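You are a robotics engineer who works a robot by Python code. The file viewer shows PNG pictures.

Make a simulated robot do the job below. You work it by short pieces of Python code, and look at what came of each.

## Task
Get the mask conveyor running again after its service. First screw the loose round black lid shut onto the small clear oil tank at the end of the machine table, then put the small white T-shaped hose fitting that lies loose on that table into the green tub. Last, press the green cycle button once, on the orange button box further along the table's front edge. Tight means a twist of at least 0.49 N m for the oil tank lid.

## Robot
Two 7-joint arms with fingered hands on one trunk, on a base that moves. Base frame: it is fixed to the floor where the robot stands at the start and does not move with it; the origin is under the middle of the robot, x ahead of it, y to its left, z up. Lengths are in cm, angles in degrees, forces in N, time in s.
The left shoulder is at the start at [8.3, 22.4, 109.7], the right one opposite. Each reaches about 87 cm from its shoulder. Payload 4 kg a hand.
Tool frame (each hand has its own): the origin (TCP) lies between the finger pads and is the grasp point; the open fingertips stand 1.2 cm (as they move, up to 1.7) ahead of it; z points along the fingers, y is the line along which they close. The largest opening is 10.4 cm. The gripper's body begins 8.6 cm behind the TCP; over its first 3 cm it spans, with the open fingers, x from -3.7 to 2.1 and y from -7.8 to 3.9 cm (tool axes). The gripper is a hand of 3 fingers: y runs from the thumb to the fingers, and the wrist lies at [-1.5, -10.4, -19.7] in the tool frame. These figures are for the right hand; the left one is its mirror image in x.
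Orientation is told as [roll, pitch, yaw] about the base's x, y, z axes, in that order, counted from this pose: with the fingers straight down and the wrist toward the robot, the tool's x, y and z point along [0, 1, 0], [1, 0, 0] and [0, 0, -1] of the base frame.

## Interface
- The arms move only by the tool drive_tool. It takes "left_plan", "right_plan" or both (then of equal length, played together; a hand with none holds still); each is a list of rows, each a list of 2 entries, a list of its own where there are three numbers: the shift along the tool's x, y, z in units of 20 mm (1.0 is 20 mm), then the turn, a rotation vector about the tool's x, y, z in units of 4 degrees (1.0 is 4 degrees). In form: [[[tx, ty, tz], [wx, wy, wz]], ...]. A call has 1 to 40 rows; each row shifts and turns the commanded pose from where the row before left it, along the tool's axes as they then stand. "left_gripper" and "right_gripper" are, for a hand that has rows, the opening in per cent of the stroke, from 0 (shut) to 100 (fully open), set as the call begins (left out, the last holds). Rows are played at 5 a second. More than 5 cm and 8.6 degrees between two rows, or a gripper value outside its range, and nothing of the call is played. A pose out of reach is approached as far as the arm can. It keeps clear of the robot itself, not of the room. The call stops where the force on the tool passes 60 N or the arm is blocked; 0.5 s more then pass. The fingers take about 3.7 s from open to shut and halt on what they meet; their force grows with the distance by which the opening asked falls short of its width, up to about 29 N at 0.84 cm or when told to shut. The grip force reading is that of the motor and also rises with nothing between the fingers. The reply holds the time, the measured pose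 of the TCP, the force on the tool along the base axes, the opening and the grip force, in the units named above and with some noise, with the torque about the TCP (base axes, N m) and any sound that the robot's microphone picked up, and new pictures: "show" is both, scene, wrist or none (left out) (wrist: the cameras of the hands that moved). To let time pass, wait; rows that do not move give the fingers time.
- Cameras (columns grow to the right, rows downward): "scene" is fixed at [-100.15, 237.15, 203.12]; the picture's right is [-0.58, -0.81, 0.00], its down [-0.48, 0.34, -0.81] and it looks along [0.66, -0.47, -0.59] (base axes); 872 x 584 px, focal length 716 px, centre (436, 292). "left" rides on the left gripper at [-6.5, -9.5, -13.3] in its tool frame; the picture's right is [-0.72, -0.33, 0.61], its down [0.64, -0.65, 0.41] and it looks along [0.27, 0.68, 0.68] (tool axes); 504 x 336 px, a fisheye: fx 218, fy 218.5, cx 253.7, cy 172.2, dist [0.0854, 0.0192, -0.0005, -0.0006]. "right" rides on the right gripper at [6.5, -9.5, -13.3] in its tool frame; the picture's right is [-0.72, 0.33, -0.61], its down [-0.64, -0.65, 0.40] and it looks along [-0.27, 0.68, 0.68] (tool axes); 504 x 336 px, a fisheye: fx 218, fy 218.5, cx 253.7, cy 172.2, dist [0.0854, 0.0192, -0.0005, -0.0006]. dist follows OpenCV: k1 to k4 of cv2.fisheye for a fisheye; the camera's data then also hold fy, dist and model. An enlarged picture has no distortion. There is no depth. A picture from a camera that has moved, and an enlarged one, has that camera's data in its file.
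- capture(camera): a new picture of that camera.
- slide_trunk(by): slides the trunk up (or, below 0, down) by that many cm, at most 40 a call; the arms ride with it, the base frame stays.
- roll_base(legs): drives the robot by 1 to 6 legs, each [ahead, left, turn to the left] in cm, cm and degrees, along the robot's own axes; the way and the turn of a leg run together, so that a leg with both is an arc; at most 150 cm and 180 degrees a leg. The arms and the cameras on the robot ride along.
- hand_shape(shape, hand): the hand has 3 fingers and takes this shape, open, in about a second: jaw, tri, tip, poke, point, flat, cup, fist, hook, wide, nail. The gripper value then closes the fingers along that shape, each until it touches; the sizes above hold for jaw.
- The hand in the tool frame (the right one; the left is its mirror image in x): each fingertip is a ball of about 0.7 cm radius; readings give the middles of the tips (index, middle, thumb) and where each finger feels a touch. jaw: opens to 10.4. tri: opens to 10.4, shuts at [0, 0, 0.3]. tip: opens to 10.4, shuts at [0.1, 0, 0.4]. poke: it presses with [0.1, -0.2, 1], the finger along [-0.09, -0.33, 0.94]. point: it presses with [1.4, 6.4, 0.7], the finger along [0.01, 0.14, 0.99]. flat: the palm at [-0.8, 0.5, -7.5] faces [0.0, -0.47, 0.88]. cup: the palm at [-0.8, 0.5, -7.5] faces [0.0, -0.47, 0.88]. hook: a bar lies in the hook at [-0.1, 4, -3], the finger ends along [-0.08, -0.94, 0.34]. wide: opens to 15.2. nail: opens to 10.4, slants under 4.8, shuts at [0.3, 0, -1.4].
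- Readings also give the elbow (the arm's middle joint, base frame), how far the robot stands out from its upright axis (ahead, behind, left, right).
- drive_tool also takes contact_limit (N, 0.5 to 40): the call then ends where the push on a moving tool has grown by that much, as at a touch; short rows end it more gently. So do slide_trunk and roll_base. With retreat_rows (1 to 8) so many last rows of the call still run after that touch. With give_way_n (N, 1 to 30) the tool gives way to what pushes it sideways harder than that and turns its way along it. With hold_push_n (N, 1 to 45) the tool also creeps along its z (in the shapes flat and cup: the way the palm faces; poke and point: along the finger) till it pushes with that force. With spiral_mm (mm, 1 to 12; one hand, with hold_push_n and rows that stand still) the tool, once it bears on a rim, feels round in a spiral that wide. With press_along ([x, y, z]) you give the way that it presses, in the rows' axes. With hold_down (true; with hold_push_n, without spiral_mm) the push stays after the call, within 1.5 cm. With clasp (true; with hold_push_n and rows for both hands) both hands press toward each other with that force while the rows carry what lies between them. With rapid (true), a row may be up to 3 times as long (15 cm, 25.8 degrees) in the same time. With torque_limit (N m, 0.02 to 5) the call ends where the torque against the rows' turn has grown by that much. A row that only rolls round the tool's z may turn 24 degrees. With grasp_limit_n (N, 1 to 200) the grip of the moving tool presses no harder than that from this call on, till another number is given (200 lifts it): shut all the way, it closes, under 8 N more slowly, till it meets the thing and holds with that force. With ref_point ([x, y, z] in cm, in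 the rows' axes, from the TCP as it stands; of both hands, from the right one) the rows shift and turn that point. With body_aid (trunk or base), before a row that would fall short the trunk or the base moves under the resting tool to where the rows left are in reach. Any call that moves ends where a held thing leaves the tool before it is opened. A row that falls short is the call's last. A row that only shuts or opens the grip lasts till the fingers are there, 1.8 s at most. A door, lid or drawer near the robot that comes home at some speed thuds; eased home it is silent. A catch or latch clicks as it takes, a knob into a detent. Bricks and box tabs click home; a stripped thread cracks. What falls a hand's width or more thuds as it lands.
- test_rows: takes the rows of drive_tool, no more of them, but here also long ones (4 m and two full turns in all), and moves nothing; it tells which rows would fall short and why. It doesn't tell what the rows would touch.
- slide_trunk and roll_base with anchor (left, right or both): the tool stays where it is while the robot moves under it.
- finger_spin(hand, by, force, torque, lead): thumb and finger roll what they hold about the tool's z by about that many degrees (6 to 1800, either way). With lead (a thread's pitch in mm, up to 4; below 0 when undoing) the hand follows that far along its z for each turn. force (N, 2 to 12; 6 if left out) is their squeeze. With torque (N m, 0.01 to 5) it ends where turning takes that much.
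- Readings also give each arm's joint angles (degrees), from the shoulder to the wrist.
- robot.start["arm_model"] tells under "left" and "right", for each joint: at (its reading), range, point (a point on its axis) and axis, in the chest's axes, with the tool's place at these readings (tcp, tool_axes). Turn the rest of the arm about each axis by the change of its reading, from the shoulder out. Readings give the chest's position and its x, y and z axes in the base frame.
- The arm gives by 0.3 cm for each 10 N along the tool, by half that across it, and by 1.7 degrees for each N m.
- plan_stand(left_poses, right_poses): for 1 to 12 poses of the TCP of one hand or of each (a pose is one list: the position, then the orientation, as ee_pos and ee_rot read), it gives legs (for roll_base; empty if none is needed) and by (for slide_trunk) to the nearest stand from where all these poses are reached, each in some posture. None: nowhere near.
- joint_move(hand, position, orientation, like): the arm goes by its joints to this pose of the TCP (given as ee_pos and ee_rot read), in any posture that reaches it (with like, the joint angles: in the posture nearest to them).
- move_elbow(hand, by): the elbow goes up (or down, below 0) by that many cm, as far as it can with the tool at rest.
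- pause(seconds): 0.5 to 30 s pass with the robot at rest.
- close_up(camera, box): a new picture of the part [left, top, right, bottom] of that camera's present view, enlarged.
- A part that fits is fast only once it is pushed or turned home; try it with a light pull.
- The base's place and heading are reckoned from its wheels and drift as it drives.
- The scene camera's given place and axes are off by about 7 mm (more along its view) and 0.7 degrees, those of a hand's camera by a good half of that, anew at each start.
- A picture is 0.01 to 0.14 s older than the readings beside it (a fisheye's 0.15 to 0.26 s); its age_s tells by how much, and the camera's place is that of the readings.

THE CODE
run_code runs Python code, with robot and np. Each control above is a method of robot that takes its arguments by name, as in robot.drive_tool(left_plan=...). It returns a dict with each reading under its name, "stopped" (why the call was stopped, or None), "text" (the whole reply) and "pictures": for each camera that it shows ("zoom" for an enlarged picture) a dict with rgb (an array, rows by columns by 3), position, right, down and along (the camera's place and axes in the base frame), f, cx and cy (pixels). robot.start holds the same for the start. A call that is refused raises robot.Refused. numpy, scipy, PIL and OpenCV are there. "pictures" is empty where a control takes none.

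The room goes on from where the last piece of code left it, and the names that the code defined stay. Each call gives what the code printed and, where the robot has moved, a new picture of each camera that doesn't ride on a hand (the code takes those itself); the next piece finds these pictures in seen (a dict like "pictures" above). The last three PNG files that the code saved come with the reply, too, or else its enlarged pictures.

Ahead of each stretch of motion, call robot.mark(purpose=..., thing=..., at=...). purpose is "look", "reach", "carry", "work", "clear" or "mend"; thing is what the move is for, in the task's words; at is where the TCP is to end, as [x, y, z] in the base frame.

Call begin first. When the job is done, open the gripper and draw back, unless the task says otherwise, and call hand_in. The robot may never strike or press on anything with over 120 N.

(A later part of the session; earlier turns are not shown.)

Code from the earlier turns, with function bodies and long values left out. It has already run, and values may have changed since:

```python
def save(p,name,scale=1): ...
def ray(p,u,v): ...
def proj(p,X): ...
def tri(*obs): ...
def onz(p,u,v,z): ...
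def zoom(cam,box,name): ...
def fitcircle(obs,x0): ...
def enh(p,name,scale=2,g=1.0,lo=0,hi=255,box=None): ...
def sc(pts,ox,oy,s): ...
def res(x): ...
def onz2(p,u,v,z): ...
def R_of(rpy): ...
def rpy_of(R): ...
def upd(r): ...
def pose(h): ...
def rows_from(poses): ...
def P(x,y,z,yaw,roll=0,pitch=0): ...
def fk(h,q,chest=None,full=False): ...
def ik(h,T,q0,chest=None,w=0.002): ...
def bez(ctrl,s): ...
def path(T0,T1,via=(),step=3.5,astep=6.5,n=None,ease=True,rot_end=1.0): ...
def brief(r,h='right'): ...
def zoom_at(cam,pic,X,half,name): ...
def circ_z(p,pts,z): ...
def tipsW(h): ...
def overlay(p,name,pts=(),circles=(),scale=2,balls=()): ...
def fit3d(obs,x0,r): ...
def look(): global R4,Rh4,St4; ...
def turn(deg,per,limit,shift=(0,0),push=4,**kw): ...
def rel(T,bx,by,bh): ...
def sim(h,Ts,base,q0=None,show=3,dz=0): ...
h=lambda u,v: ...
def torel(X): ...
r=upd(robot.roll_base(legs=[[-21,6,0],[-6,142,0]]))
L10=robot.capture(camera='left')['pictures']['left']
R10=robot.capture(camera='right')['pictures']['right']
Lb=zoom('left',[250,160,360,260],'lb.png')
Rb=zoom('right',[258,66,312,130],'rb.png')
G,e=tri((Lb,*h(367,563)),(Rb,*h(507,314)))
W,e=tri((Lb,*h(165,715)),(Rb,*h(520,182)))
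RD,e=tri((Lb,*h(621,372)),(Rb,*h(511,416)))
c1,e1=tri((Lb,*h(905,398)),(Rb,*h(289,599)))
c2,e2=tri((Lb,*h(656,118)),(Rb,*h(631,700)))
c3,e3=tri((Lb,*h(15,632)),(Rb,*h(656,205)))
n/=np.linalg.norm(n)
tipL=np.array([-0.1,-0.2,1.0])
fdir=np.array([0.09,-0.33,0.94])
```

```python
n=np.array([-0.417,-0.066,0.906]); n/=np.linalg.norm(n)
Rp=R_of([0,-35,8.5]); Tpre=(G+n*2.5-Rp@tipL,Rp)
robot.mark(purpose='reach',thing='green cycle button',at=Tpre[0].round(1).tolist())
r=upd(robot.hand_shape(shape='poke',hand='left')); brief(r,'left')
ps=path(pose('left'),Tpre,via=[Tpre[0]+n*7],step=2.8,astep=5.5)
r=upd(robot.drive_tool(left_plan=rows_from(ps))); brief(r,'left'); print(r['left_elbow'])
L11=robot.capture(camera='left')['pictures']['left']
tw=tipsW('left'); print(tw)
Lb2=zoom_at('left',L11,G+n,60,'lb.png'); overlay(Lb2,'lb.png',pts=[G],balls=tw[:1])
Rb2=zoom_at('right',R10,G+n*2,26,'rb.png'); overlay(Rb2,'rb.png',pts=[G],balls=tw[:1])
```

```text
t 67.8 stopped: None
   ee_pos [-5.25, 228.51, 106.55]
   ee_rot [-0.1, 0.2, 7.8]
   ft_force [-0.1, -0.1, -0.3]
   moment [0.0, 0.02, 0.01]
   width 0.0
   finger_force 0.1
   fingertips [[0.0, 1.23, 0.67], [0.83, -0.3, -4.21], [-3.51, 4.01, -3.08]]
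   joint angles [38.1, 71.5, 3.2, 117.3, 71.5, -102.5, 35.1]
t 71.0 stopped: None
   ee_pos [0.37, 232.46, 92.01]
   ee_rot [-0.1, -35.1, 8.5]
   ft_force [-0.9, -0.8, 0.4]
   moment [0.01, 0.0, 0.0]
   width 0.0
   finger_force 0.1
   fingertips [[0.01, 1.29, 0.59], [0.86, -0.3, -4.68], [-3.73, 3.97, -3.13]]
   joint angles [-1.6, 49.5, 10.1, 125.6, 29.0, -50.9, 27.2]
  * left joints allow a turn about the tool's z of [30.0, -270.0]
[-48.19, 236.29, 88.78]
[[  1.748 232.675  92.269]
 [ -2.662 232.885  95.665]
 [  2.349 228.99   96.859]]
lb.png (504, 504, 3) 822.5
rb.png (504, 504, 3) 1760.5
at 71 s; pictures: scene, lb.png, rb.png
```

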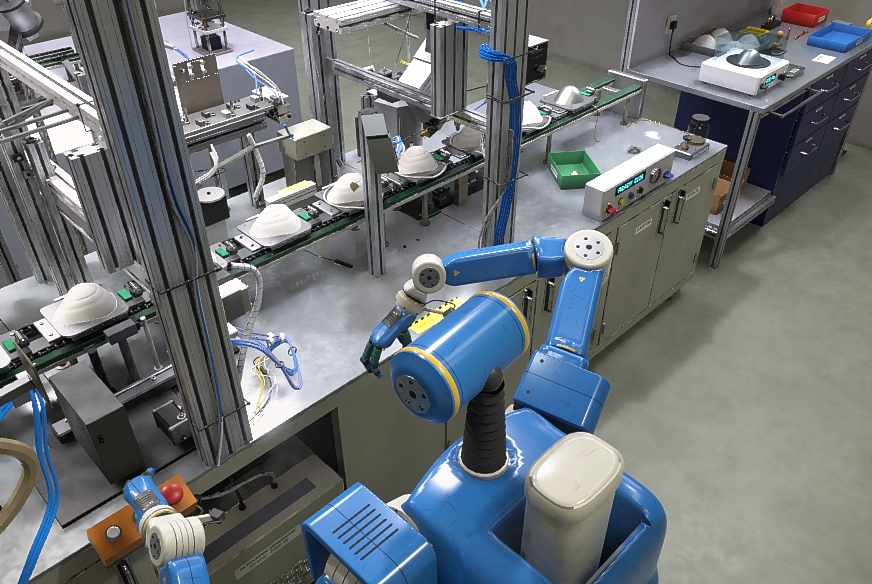

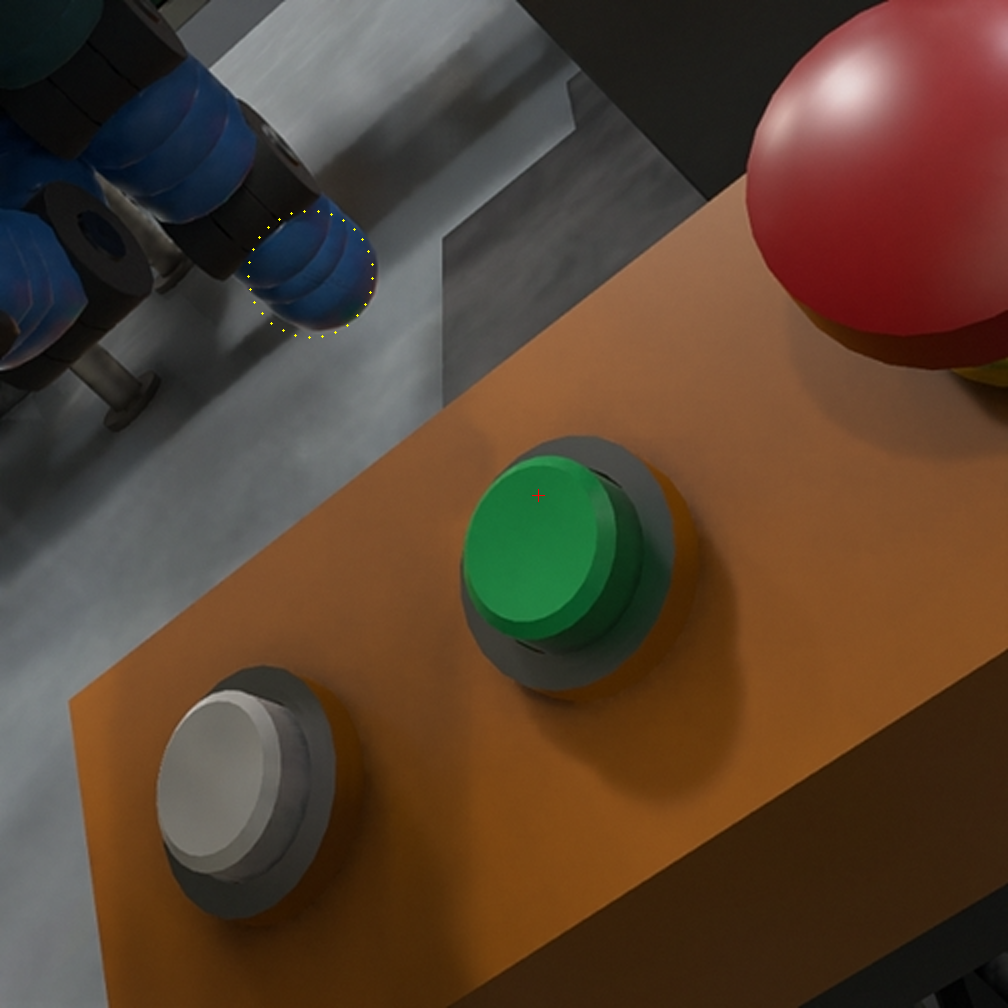

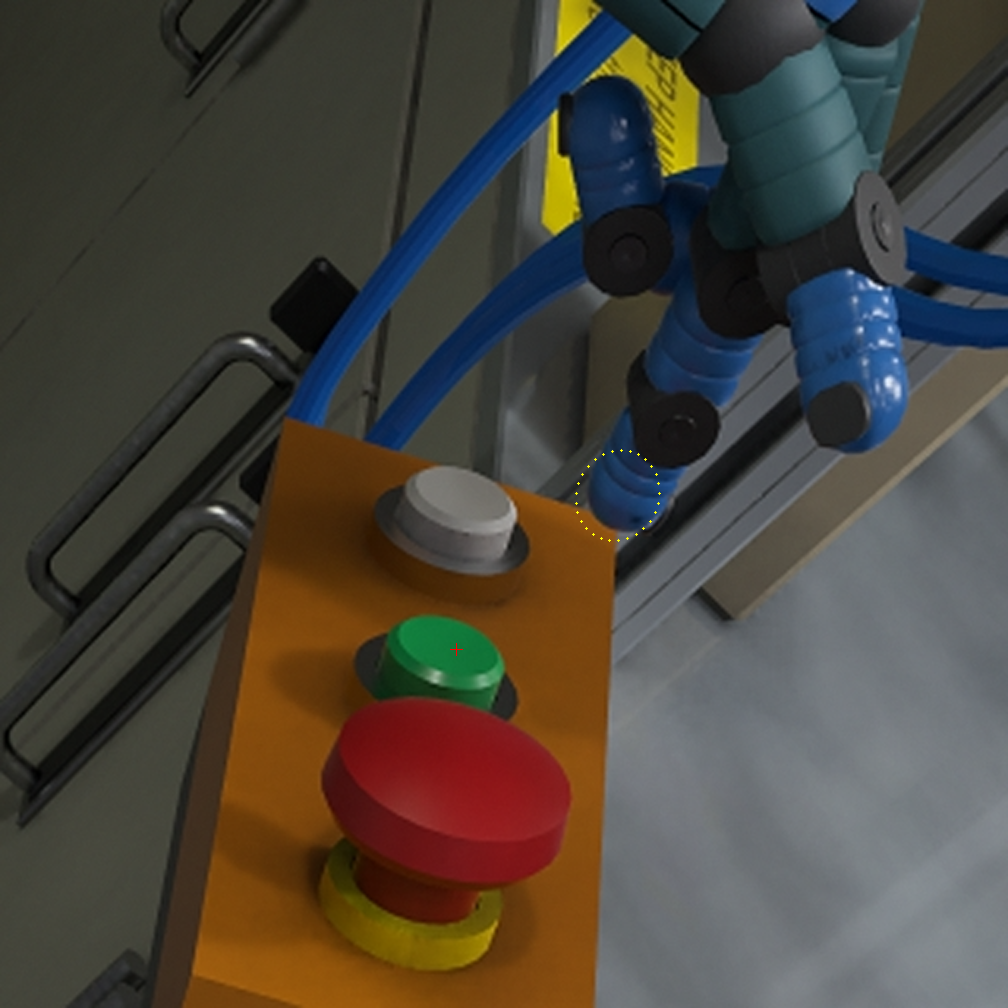

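```python
G2,e=tri((Lb2,*h(531,545)),(Rb2,*h(447,646))); print(G2,e)
tp,e=tri((Lb2,*h(319,272)),(Rb2,*h(630,490))); print(tp,e,tw[0])
d=tp-G2; hgt=d@n; lat=d-hgt*n; print('height',hgt,'lateral',lat)
p,R=pose('left'); print('in tool',R.T@lat,R.T@n)
```

```text
[  1.68 233.14  88.11] [0.09, 0.09]
[  1.83 232.66  92.33] [0.15, 0.15] [  1.748 232.675  92.269]
height 3.794193832803849 lateral [ 1.733 -0.229  0.781]
in tool [-0.483  1.823  0.328] [-0.005  0.176 -0.984]
at 71 s; pictures: none, as the robot has not moved
```

```python
p,R=pose('left'); lat2=lat.copy(); lat2[1]=-0.15
Tn=(p-lat2-n*(hgt-1.7),R)
ps=path((p,R),Tn,step=1.0)
r=upd(robot.drive_tool(left_plan=rows_from(ps))); brief(r,'left')
L11=robot.capture(camera='left')['pictures']['left']
tw=tipsW('left'); print(tw)
Lb2=zoom_at('left',L11,G2+n,60,'lb.png'); overlay(Lb2,'lb.png',pts=[tw[0]-n*1.7],balls=tw[:1])
Rb2=zoom_at('right',R10,G+n*2,26,'rb.png'); overlay(Rb2,'rb.png',pts=[tw[0]-n*1.7],balls=tw[:1])
```

```text
t 72.5 stopped: None
   ee_pos [-0.58, 232.9, 89.24]
   ee_rot [0.0, -35.0, 8.6]
   ft_force [-0.2, 0.2, 0.1]
   moment [0.02, -0.02, 0.0]
   width 0.0
   finger_force 0.0
   fingertips [[0.04, 1.23, 0.62], [0.86, -0.3, -4.68], [-3.61, 3.96, -3.03]]
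   joint angles [-5.4, 47.4, 9.6, 125.1, 27.1, -46.8, 26.0]
  * left joints allow a turn about the tool's z of [30.0, -280.0]
[[  0.762 233.143  89.438]
 [ -3.606 233.312  92.902]
 [  1.449 229.556  93.993]]
lb.png (504, 504, 3) 856.2
rb.png (504, 504, 3) 1760.5
at 73 s; pictures: scene, lb.png, rb.png
```

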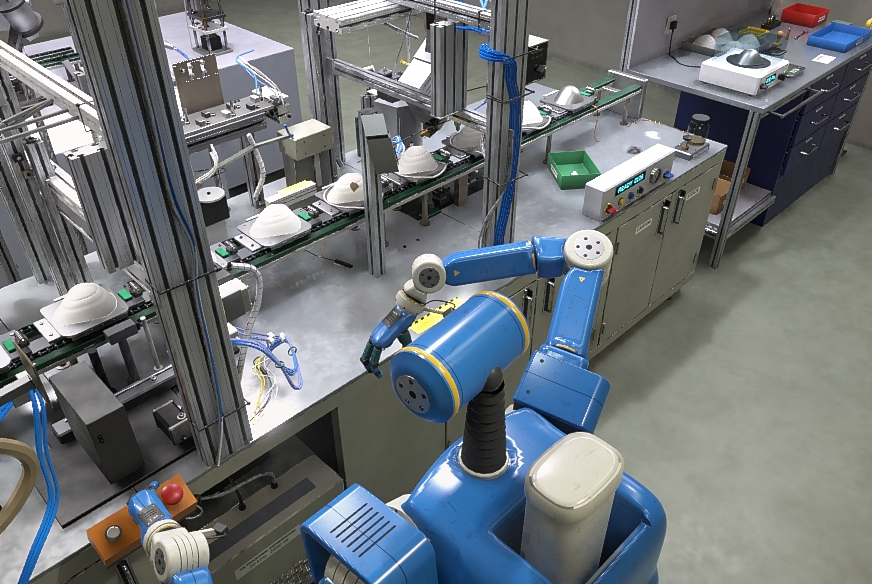

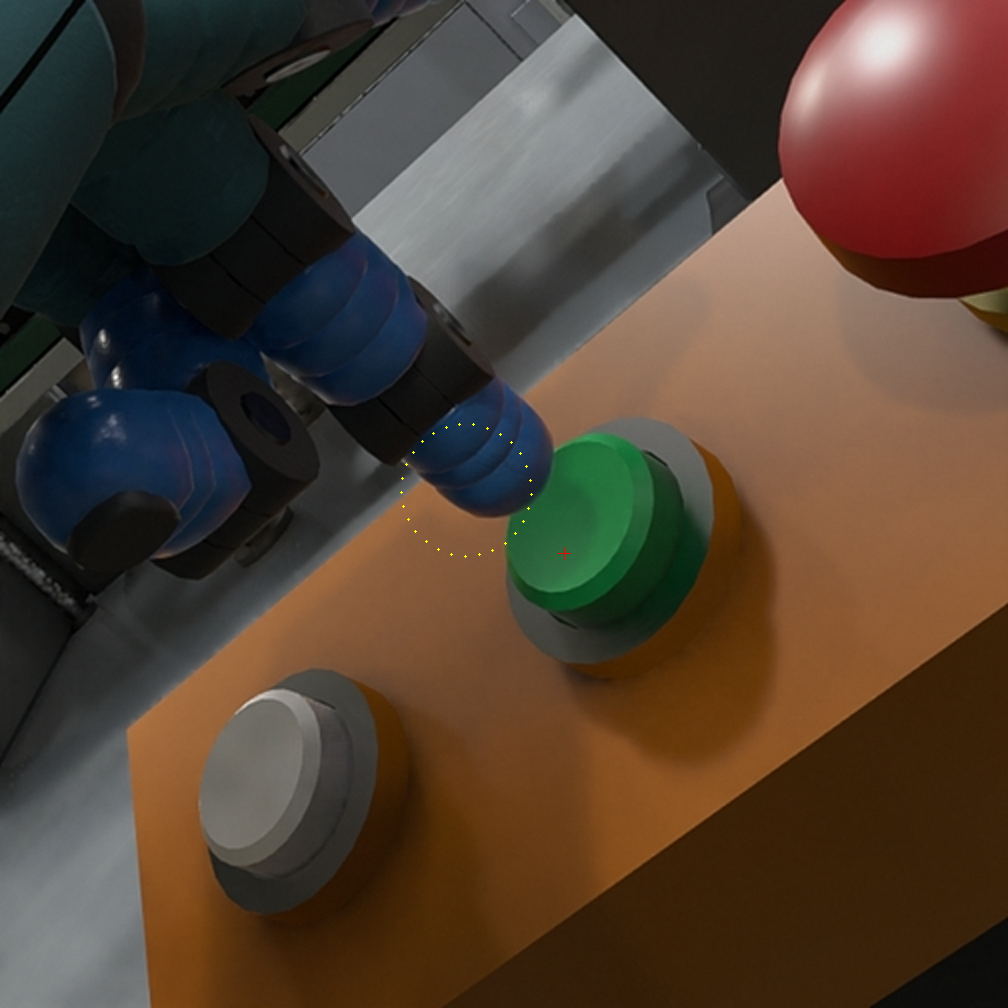

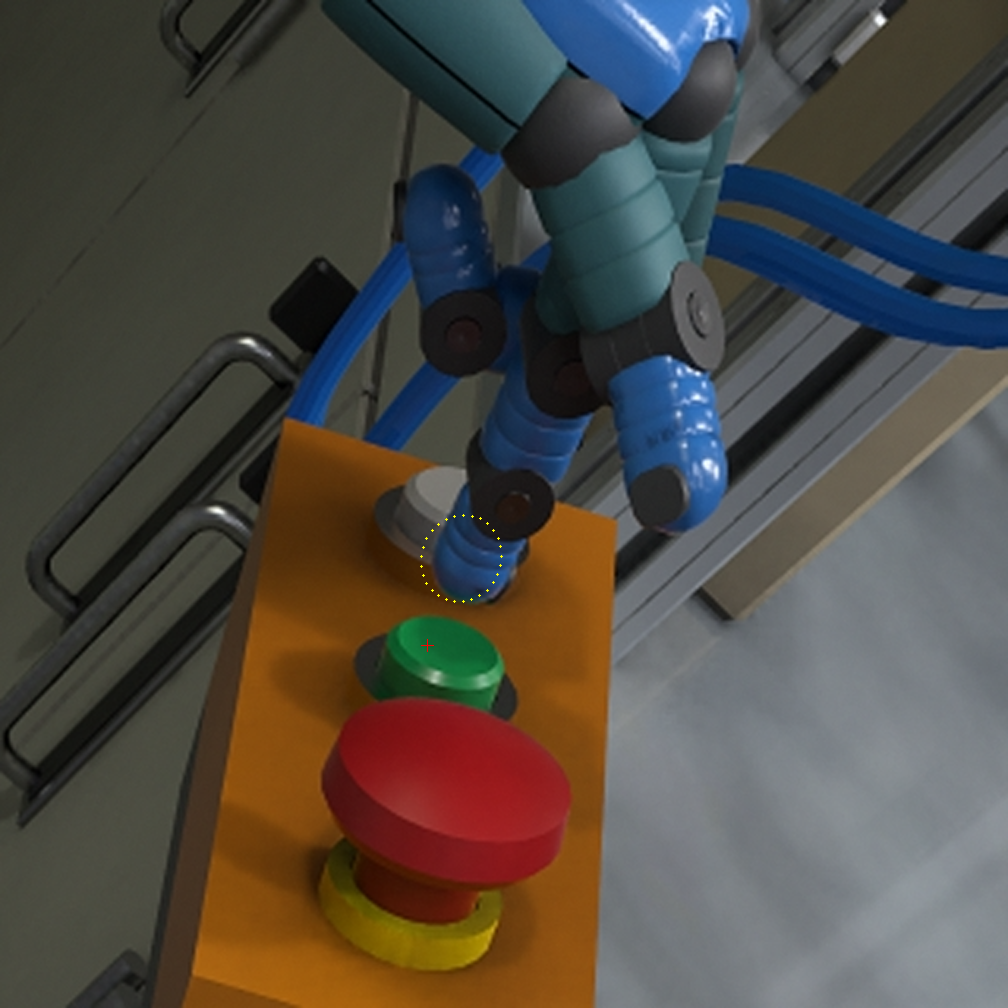

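```python
p,R=pose('left'); dn=R.T@(-n)
robot.mark(purpose='work',thing='green cycle button',at=(p-n*1.6).round(1).tolist())
rows=[[(dn*s/2).tolist(),[0,0,0]] for s in [0.3,0.3]+[0.16]*13]+[[(-dn*s/2).tolist(),[0,0,0]] for s in (1.0,1.5,1.0)]
r=upd(robot.drive_tool(left_plan=rows,contact_limit=12,retreat_rows=3)); print(r['text'])
Sd1=zoom('scene',[530,100,740,230],'sd1.png')
Rb2=zoom_at('right',R10,G+n*2,26,'rb.png')
L12=robot.capture(camera='left')['pictures']['left']; save(L12,'l12.png',2)
```

```text
time_s: 77.0
left_ee_pos: [-1.36, 232.69, 90.71]
left_ee_rot: [0.1, -35.1, 8.4]
left_ft_force: [-0.2, 0.3, 0.6]
left_moment: [-0.03, 0.01, 0.04]
left_width: 0.0
left_finger_force: 0.2
left_shape: poke
left_fingertips: [[-0.05, 0.68, 0.5], [0.86, -0.3, -4.68], [-3.68, 3.99, -3.13]]
left_joint angles: [-6.0, 48.7, 11.5, 127.3, 28.7, -48.6, 26.4]
left_elbow: [-50.69, 235.35, 88.33]
right_ee_pos: [-4.28, 178.92, 100.7]
right_ee_rot: [-0.1, -0.3, 84.1]
right_ft_force: [-0.6, -0.8, 0.2]
right_moment: [-0.02, -0.02, -0.01]
right_width: 4.47
right_finger_force: 0.1
right_shape: jaw
right_fingertips: [[0.54, 2.93, 0.39], [-1.03, 3.0, 0.4], [0.02, -2.9, 0.33]]
right_joint angles: [104.5, 88.8, -93.5, 121.9, -49.8, 50.1, 145.8]
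right_elbow: [-23.26, 142.29, 123.65]
left joints allow a turn about the tool's z of: [30.0, -140.0]
a touch in row 14; it went on from row 16
trunk travel left (down, up): [-50.8, 43.2]
robot x, y, heading: [-51.16, 188.09, 7.5]
stands out: [58.2, 32.9, 54.8, 56.7]
chest position: [-50.85, 188.14, 109.18]
chest axes: [[0.9908, 0.1356, -0.0019], [-0.1356, 0.9908, -0.0003], [0.0019, 0.0006, 1.0]]
heard: click
sd1.png (584, 872, 3) 2972.2
rb.png (504, 504, 3) 1760.5
at 78 s; pictures: scene, sd1.png, rb.png, l12.png
```

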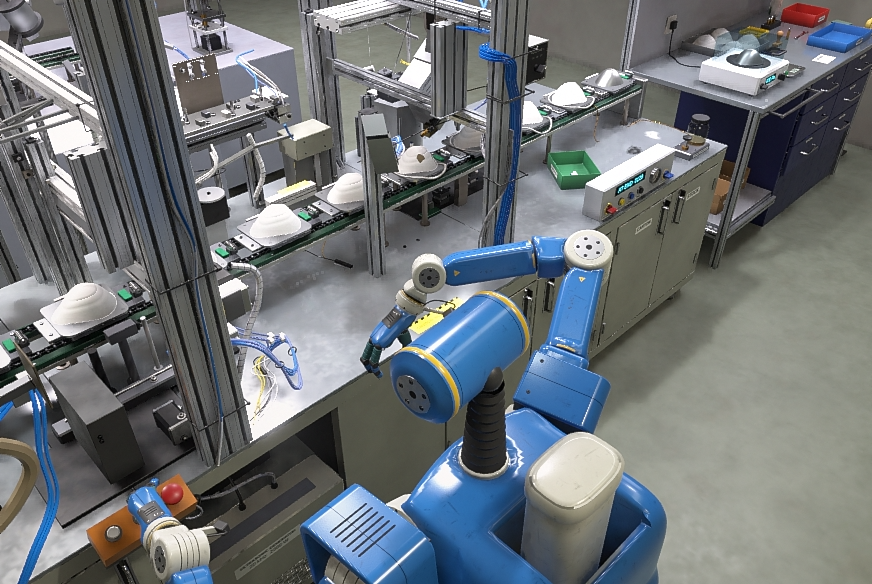

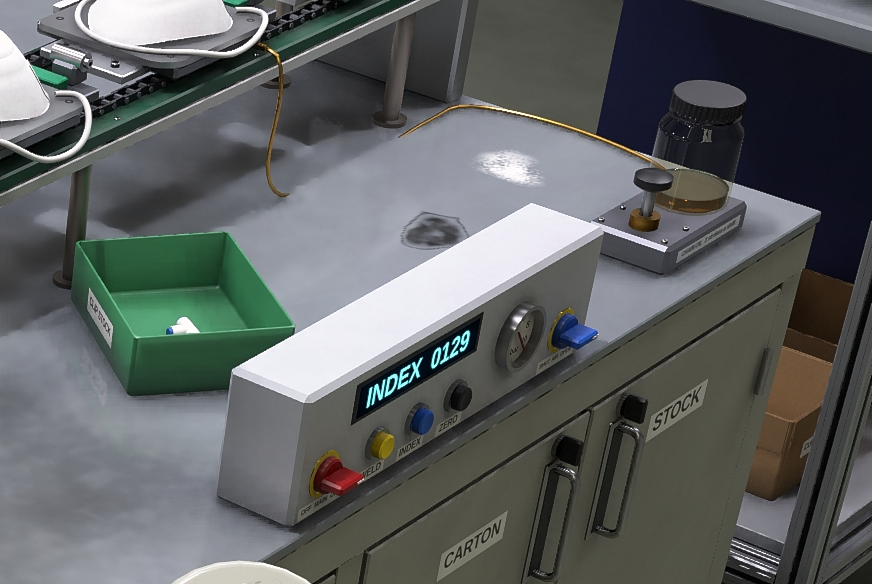

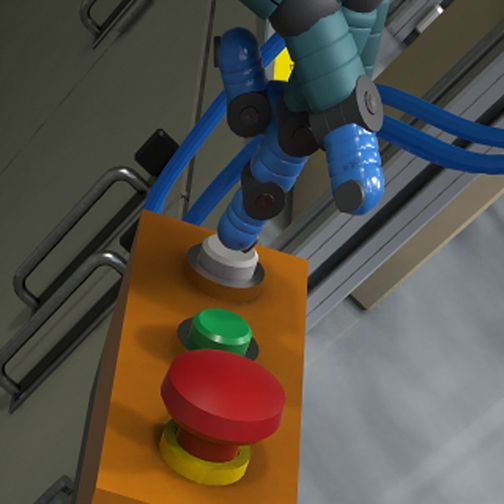

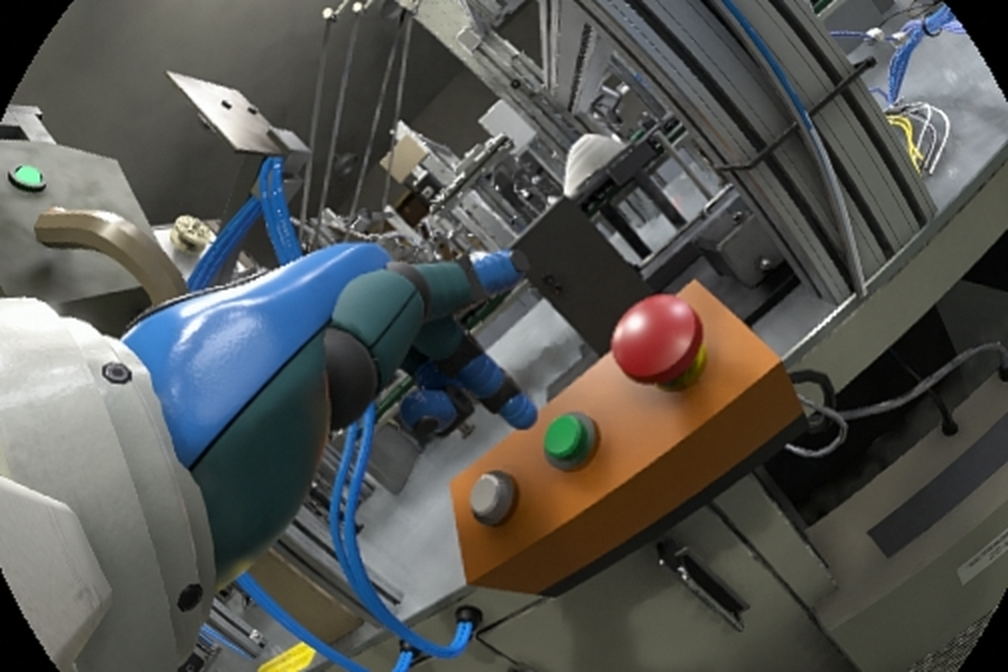

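```python
p,R=pose('left'); Tend=(np.array([-7.0,230.5,103.0]),R_of([0,-15,8.5]))
ps=path((p,R),Tend,via=[p+n*6],step=2.8,astep=5)
t=robot.test_rows(left_plan=rows_from(ps)); print(t['text'])
robot.mark(purpose='clear',thing='green cycle button',at=Tend[0].tolist())
r=upd(robot.drive_tool(left_plan=rows_from(ps),left_gripper=100)); brief(r,'left')
r=upd(robot.hand_shape(shape='jaw',hand='left')); brief(r,'left')
Sd1=zoom('scene',[530,60,740,230],'sd1.png')
St4=zoom('scene',[672,105,730,165],'st.png'); enh(St4,'st.png',1,0.7,0,220)
L12=robot.capture(camera='left')['pictures']['left']; save(L12,'l12.png',2)
```

```text
every row is in reach
left fingertips at the last pose, as now bent (base frame): [[-6.2, 230.5, 102.7], [-8.6, 231.1, 107.5], [-3.4, 227.2, 107.1]]
t 79.6 stopped: None
   ee_pos [-6.82, 230.63, 103.32]
   ee_rot [0.1, -15.0, 8.5]
   ft_force [-1.3, 1.0, 0.1]
   moment [-0.01, 0.0, 0.0]
   width 0.0
   finger_force 0.1
   fingertips [[-0.07, 0.54, 0.37], [0.86, -0.3, -4.68], [-3.68, 3.99, -3.13]]
   joint angles [9.9, 71.4, 21.3, 130.5, 62.3, -83.8, 34.8]
  * left joints allow a turn about the tool's z of [210.0, -120.0]
t 80.5 stopped: None
   ee_pos [-6.96, 230.48, 103.09]
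   ee_rot [0.1, -15.0, 8.5]
   ft_force [-1.1, 0.2, 0.0]
   moment [0.01, 0.02, 0.03]
   width 3.9
   finger_force 0.0
   fingertips [[0.13, 5.73, 0.29], [1.16, 5.12, 0.37], [-3.92, 4.29, -3.52]]
   joint angles [9.9, 71.4, 21.5, 130.5, 62.4, -83.9, 34.7]
sd1.png (584, 872, 3) 2458.9
st.png (584, 872, 3) 6967.0
at 83 s; pictures: scene, sd1.png, st.png, l12.png
```

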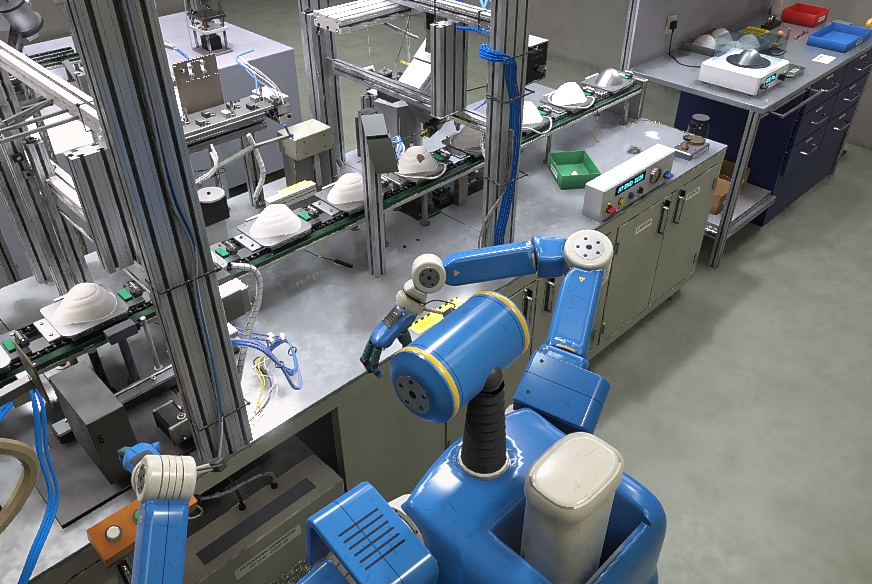

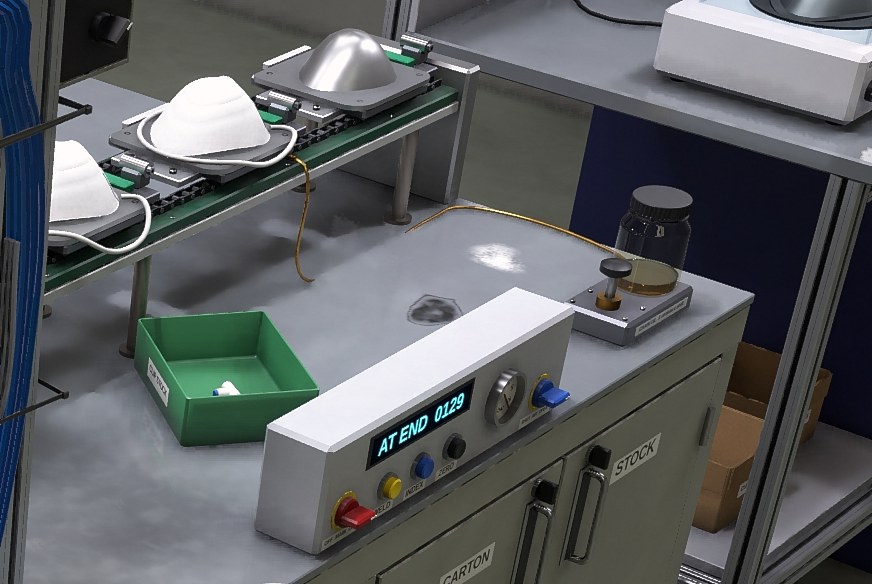

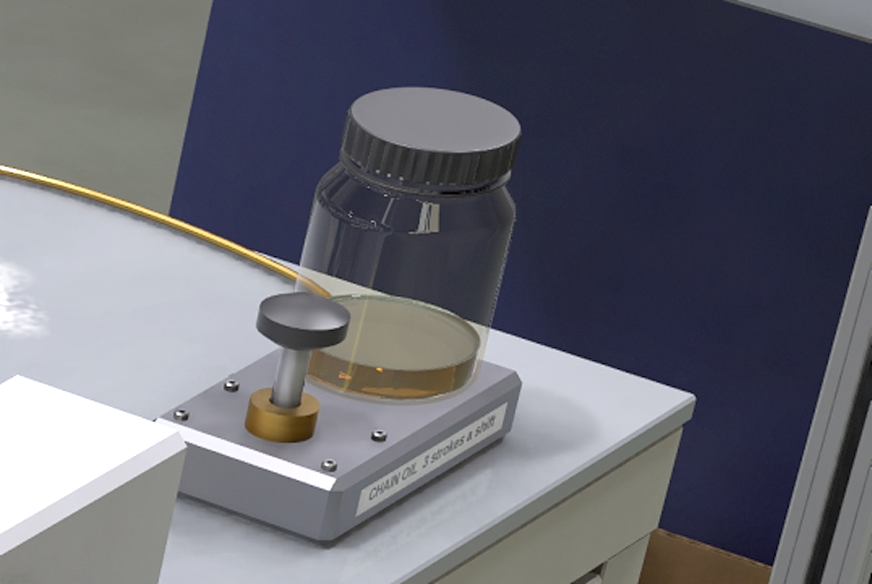

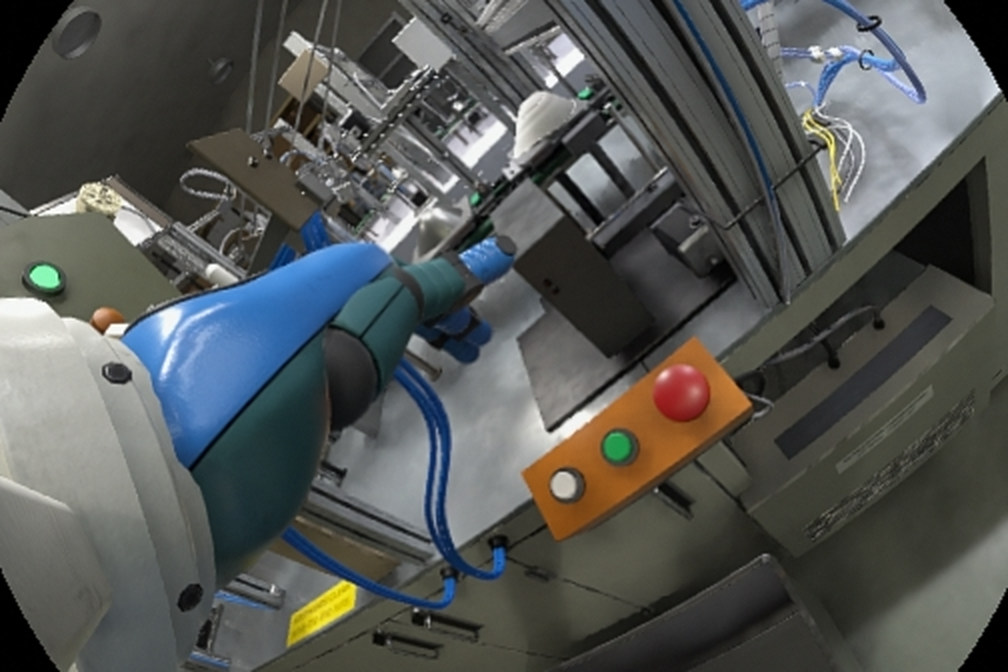

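```python
r=upd(robot.pause(seconds=0.5)); brief(r,'left')
R12=robot.capture(camera='right')['pictures']['right']
Rz_=zoom_at('right',R12,pose('left')[0]+np.array([0,0,4]),35,'rz.png'); save(Rz_,'rz.png',2)
```

```text
t 85.9 stopped: None
   ee_pos [-6.96, 230.48, 103.09]
   ee_rot [0.1, -15.0, 8.5]
   ft_force [0.0, 0.0, -0.2]
   moment [-0.01, 0.01, -0.01]
   width 4.39
   finger_force 0.0
   fingertips [[-0.08, 6.12, 0.12], [1.21, 5.89, 0.4], [-3.68, 4.41, -3.63]]
   joint angles [9.9, 71.4, 21.5, 130.5, 62.4, -83.9, 34.7]
  * left_mean force [0.11, 0.31, 0.17]
  * right_mean force [0.0, 0.25, -0.16]
rz.png (504, 504, 3) 1214.6
at 87 s; pictures: scene, rz.png
```

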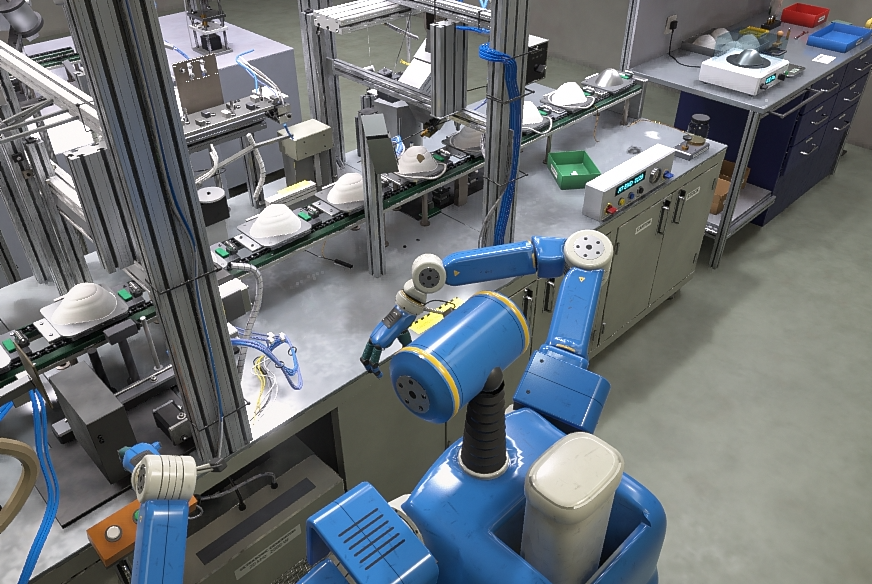

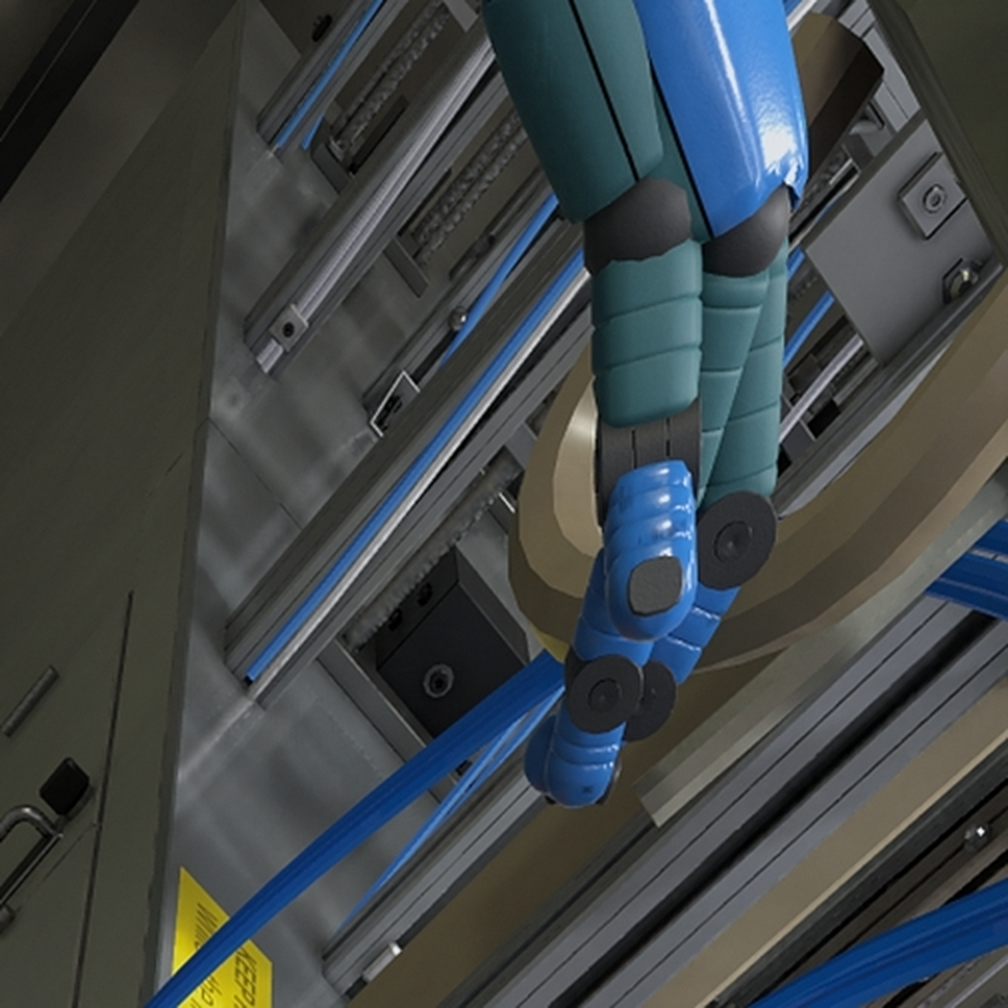

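Request:
hand_in()

```text
Handed in.
```

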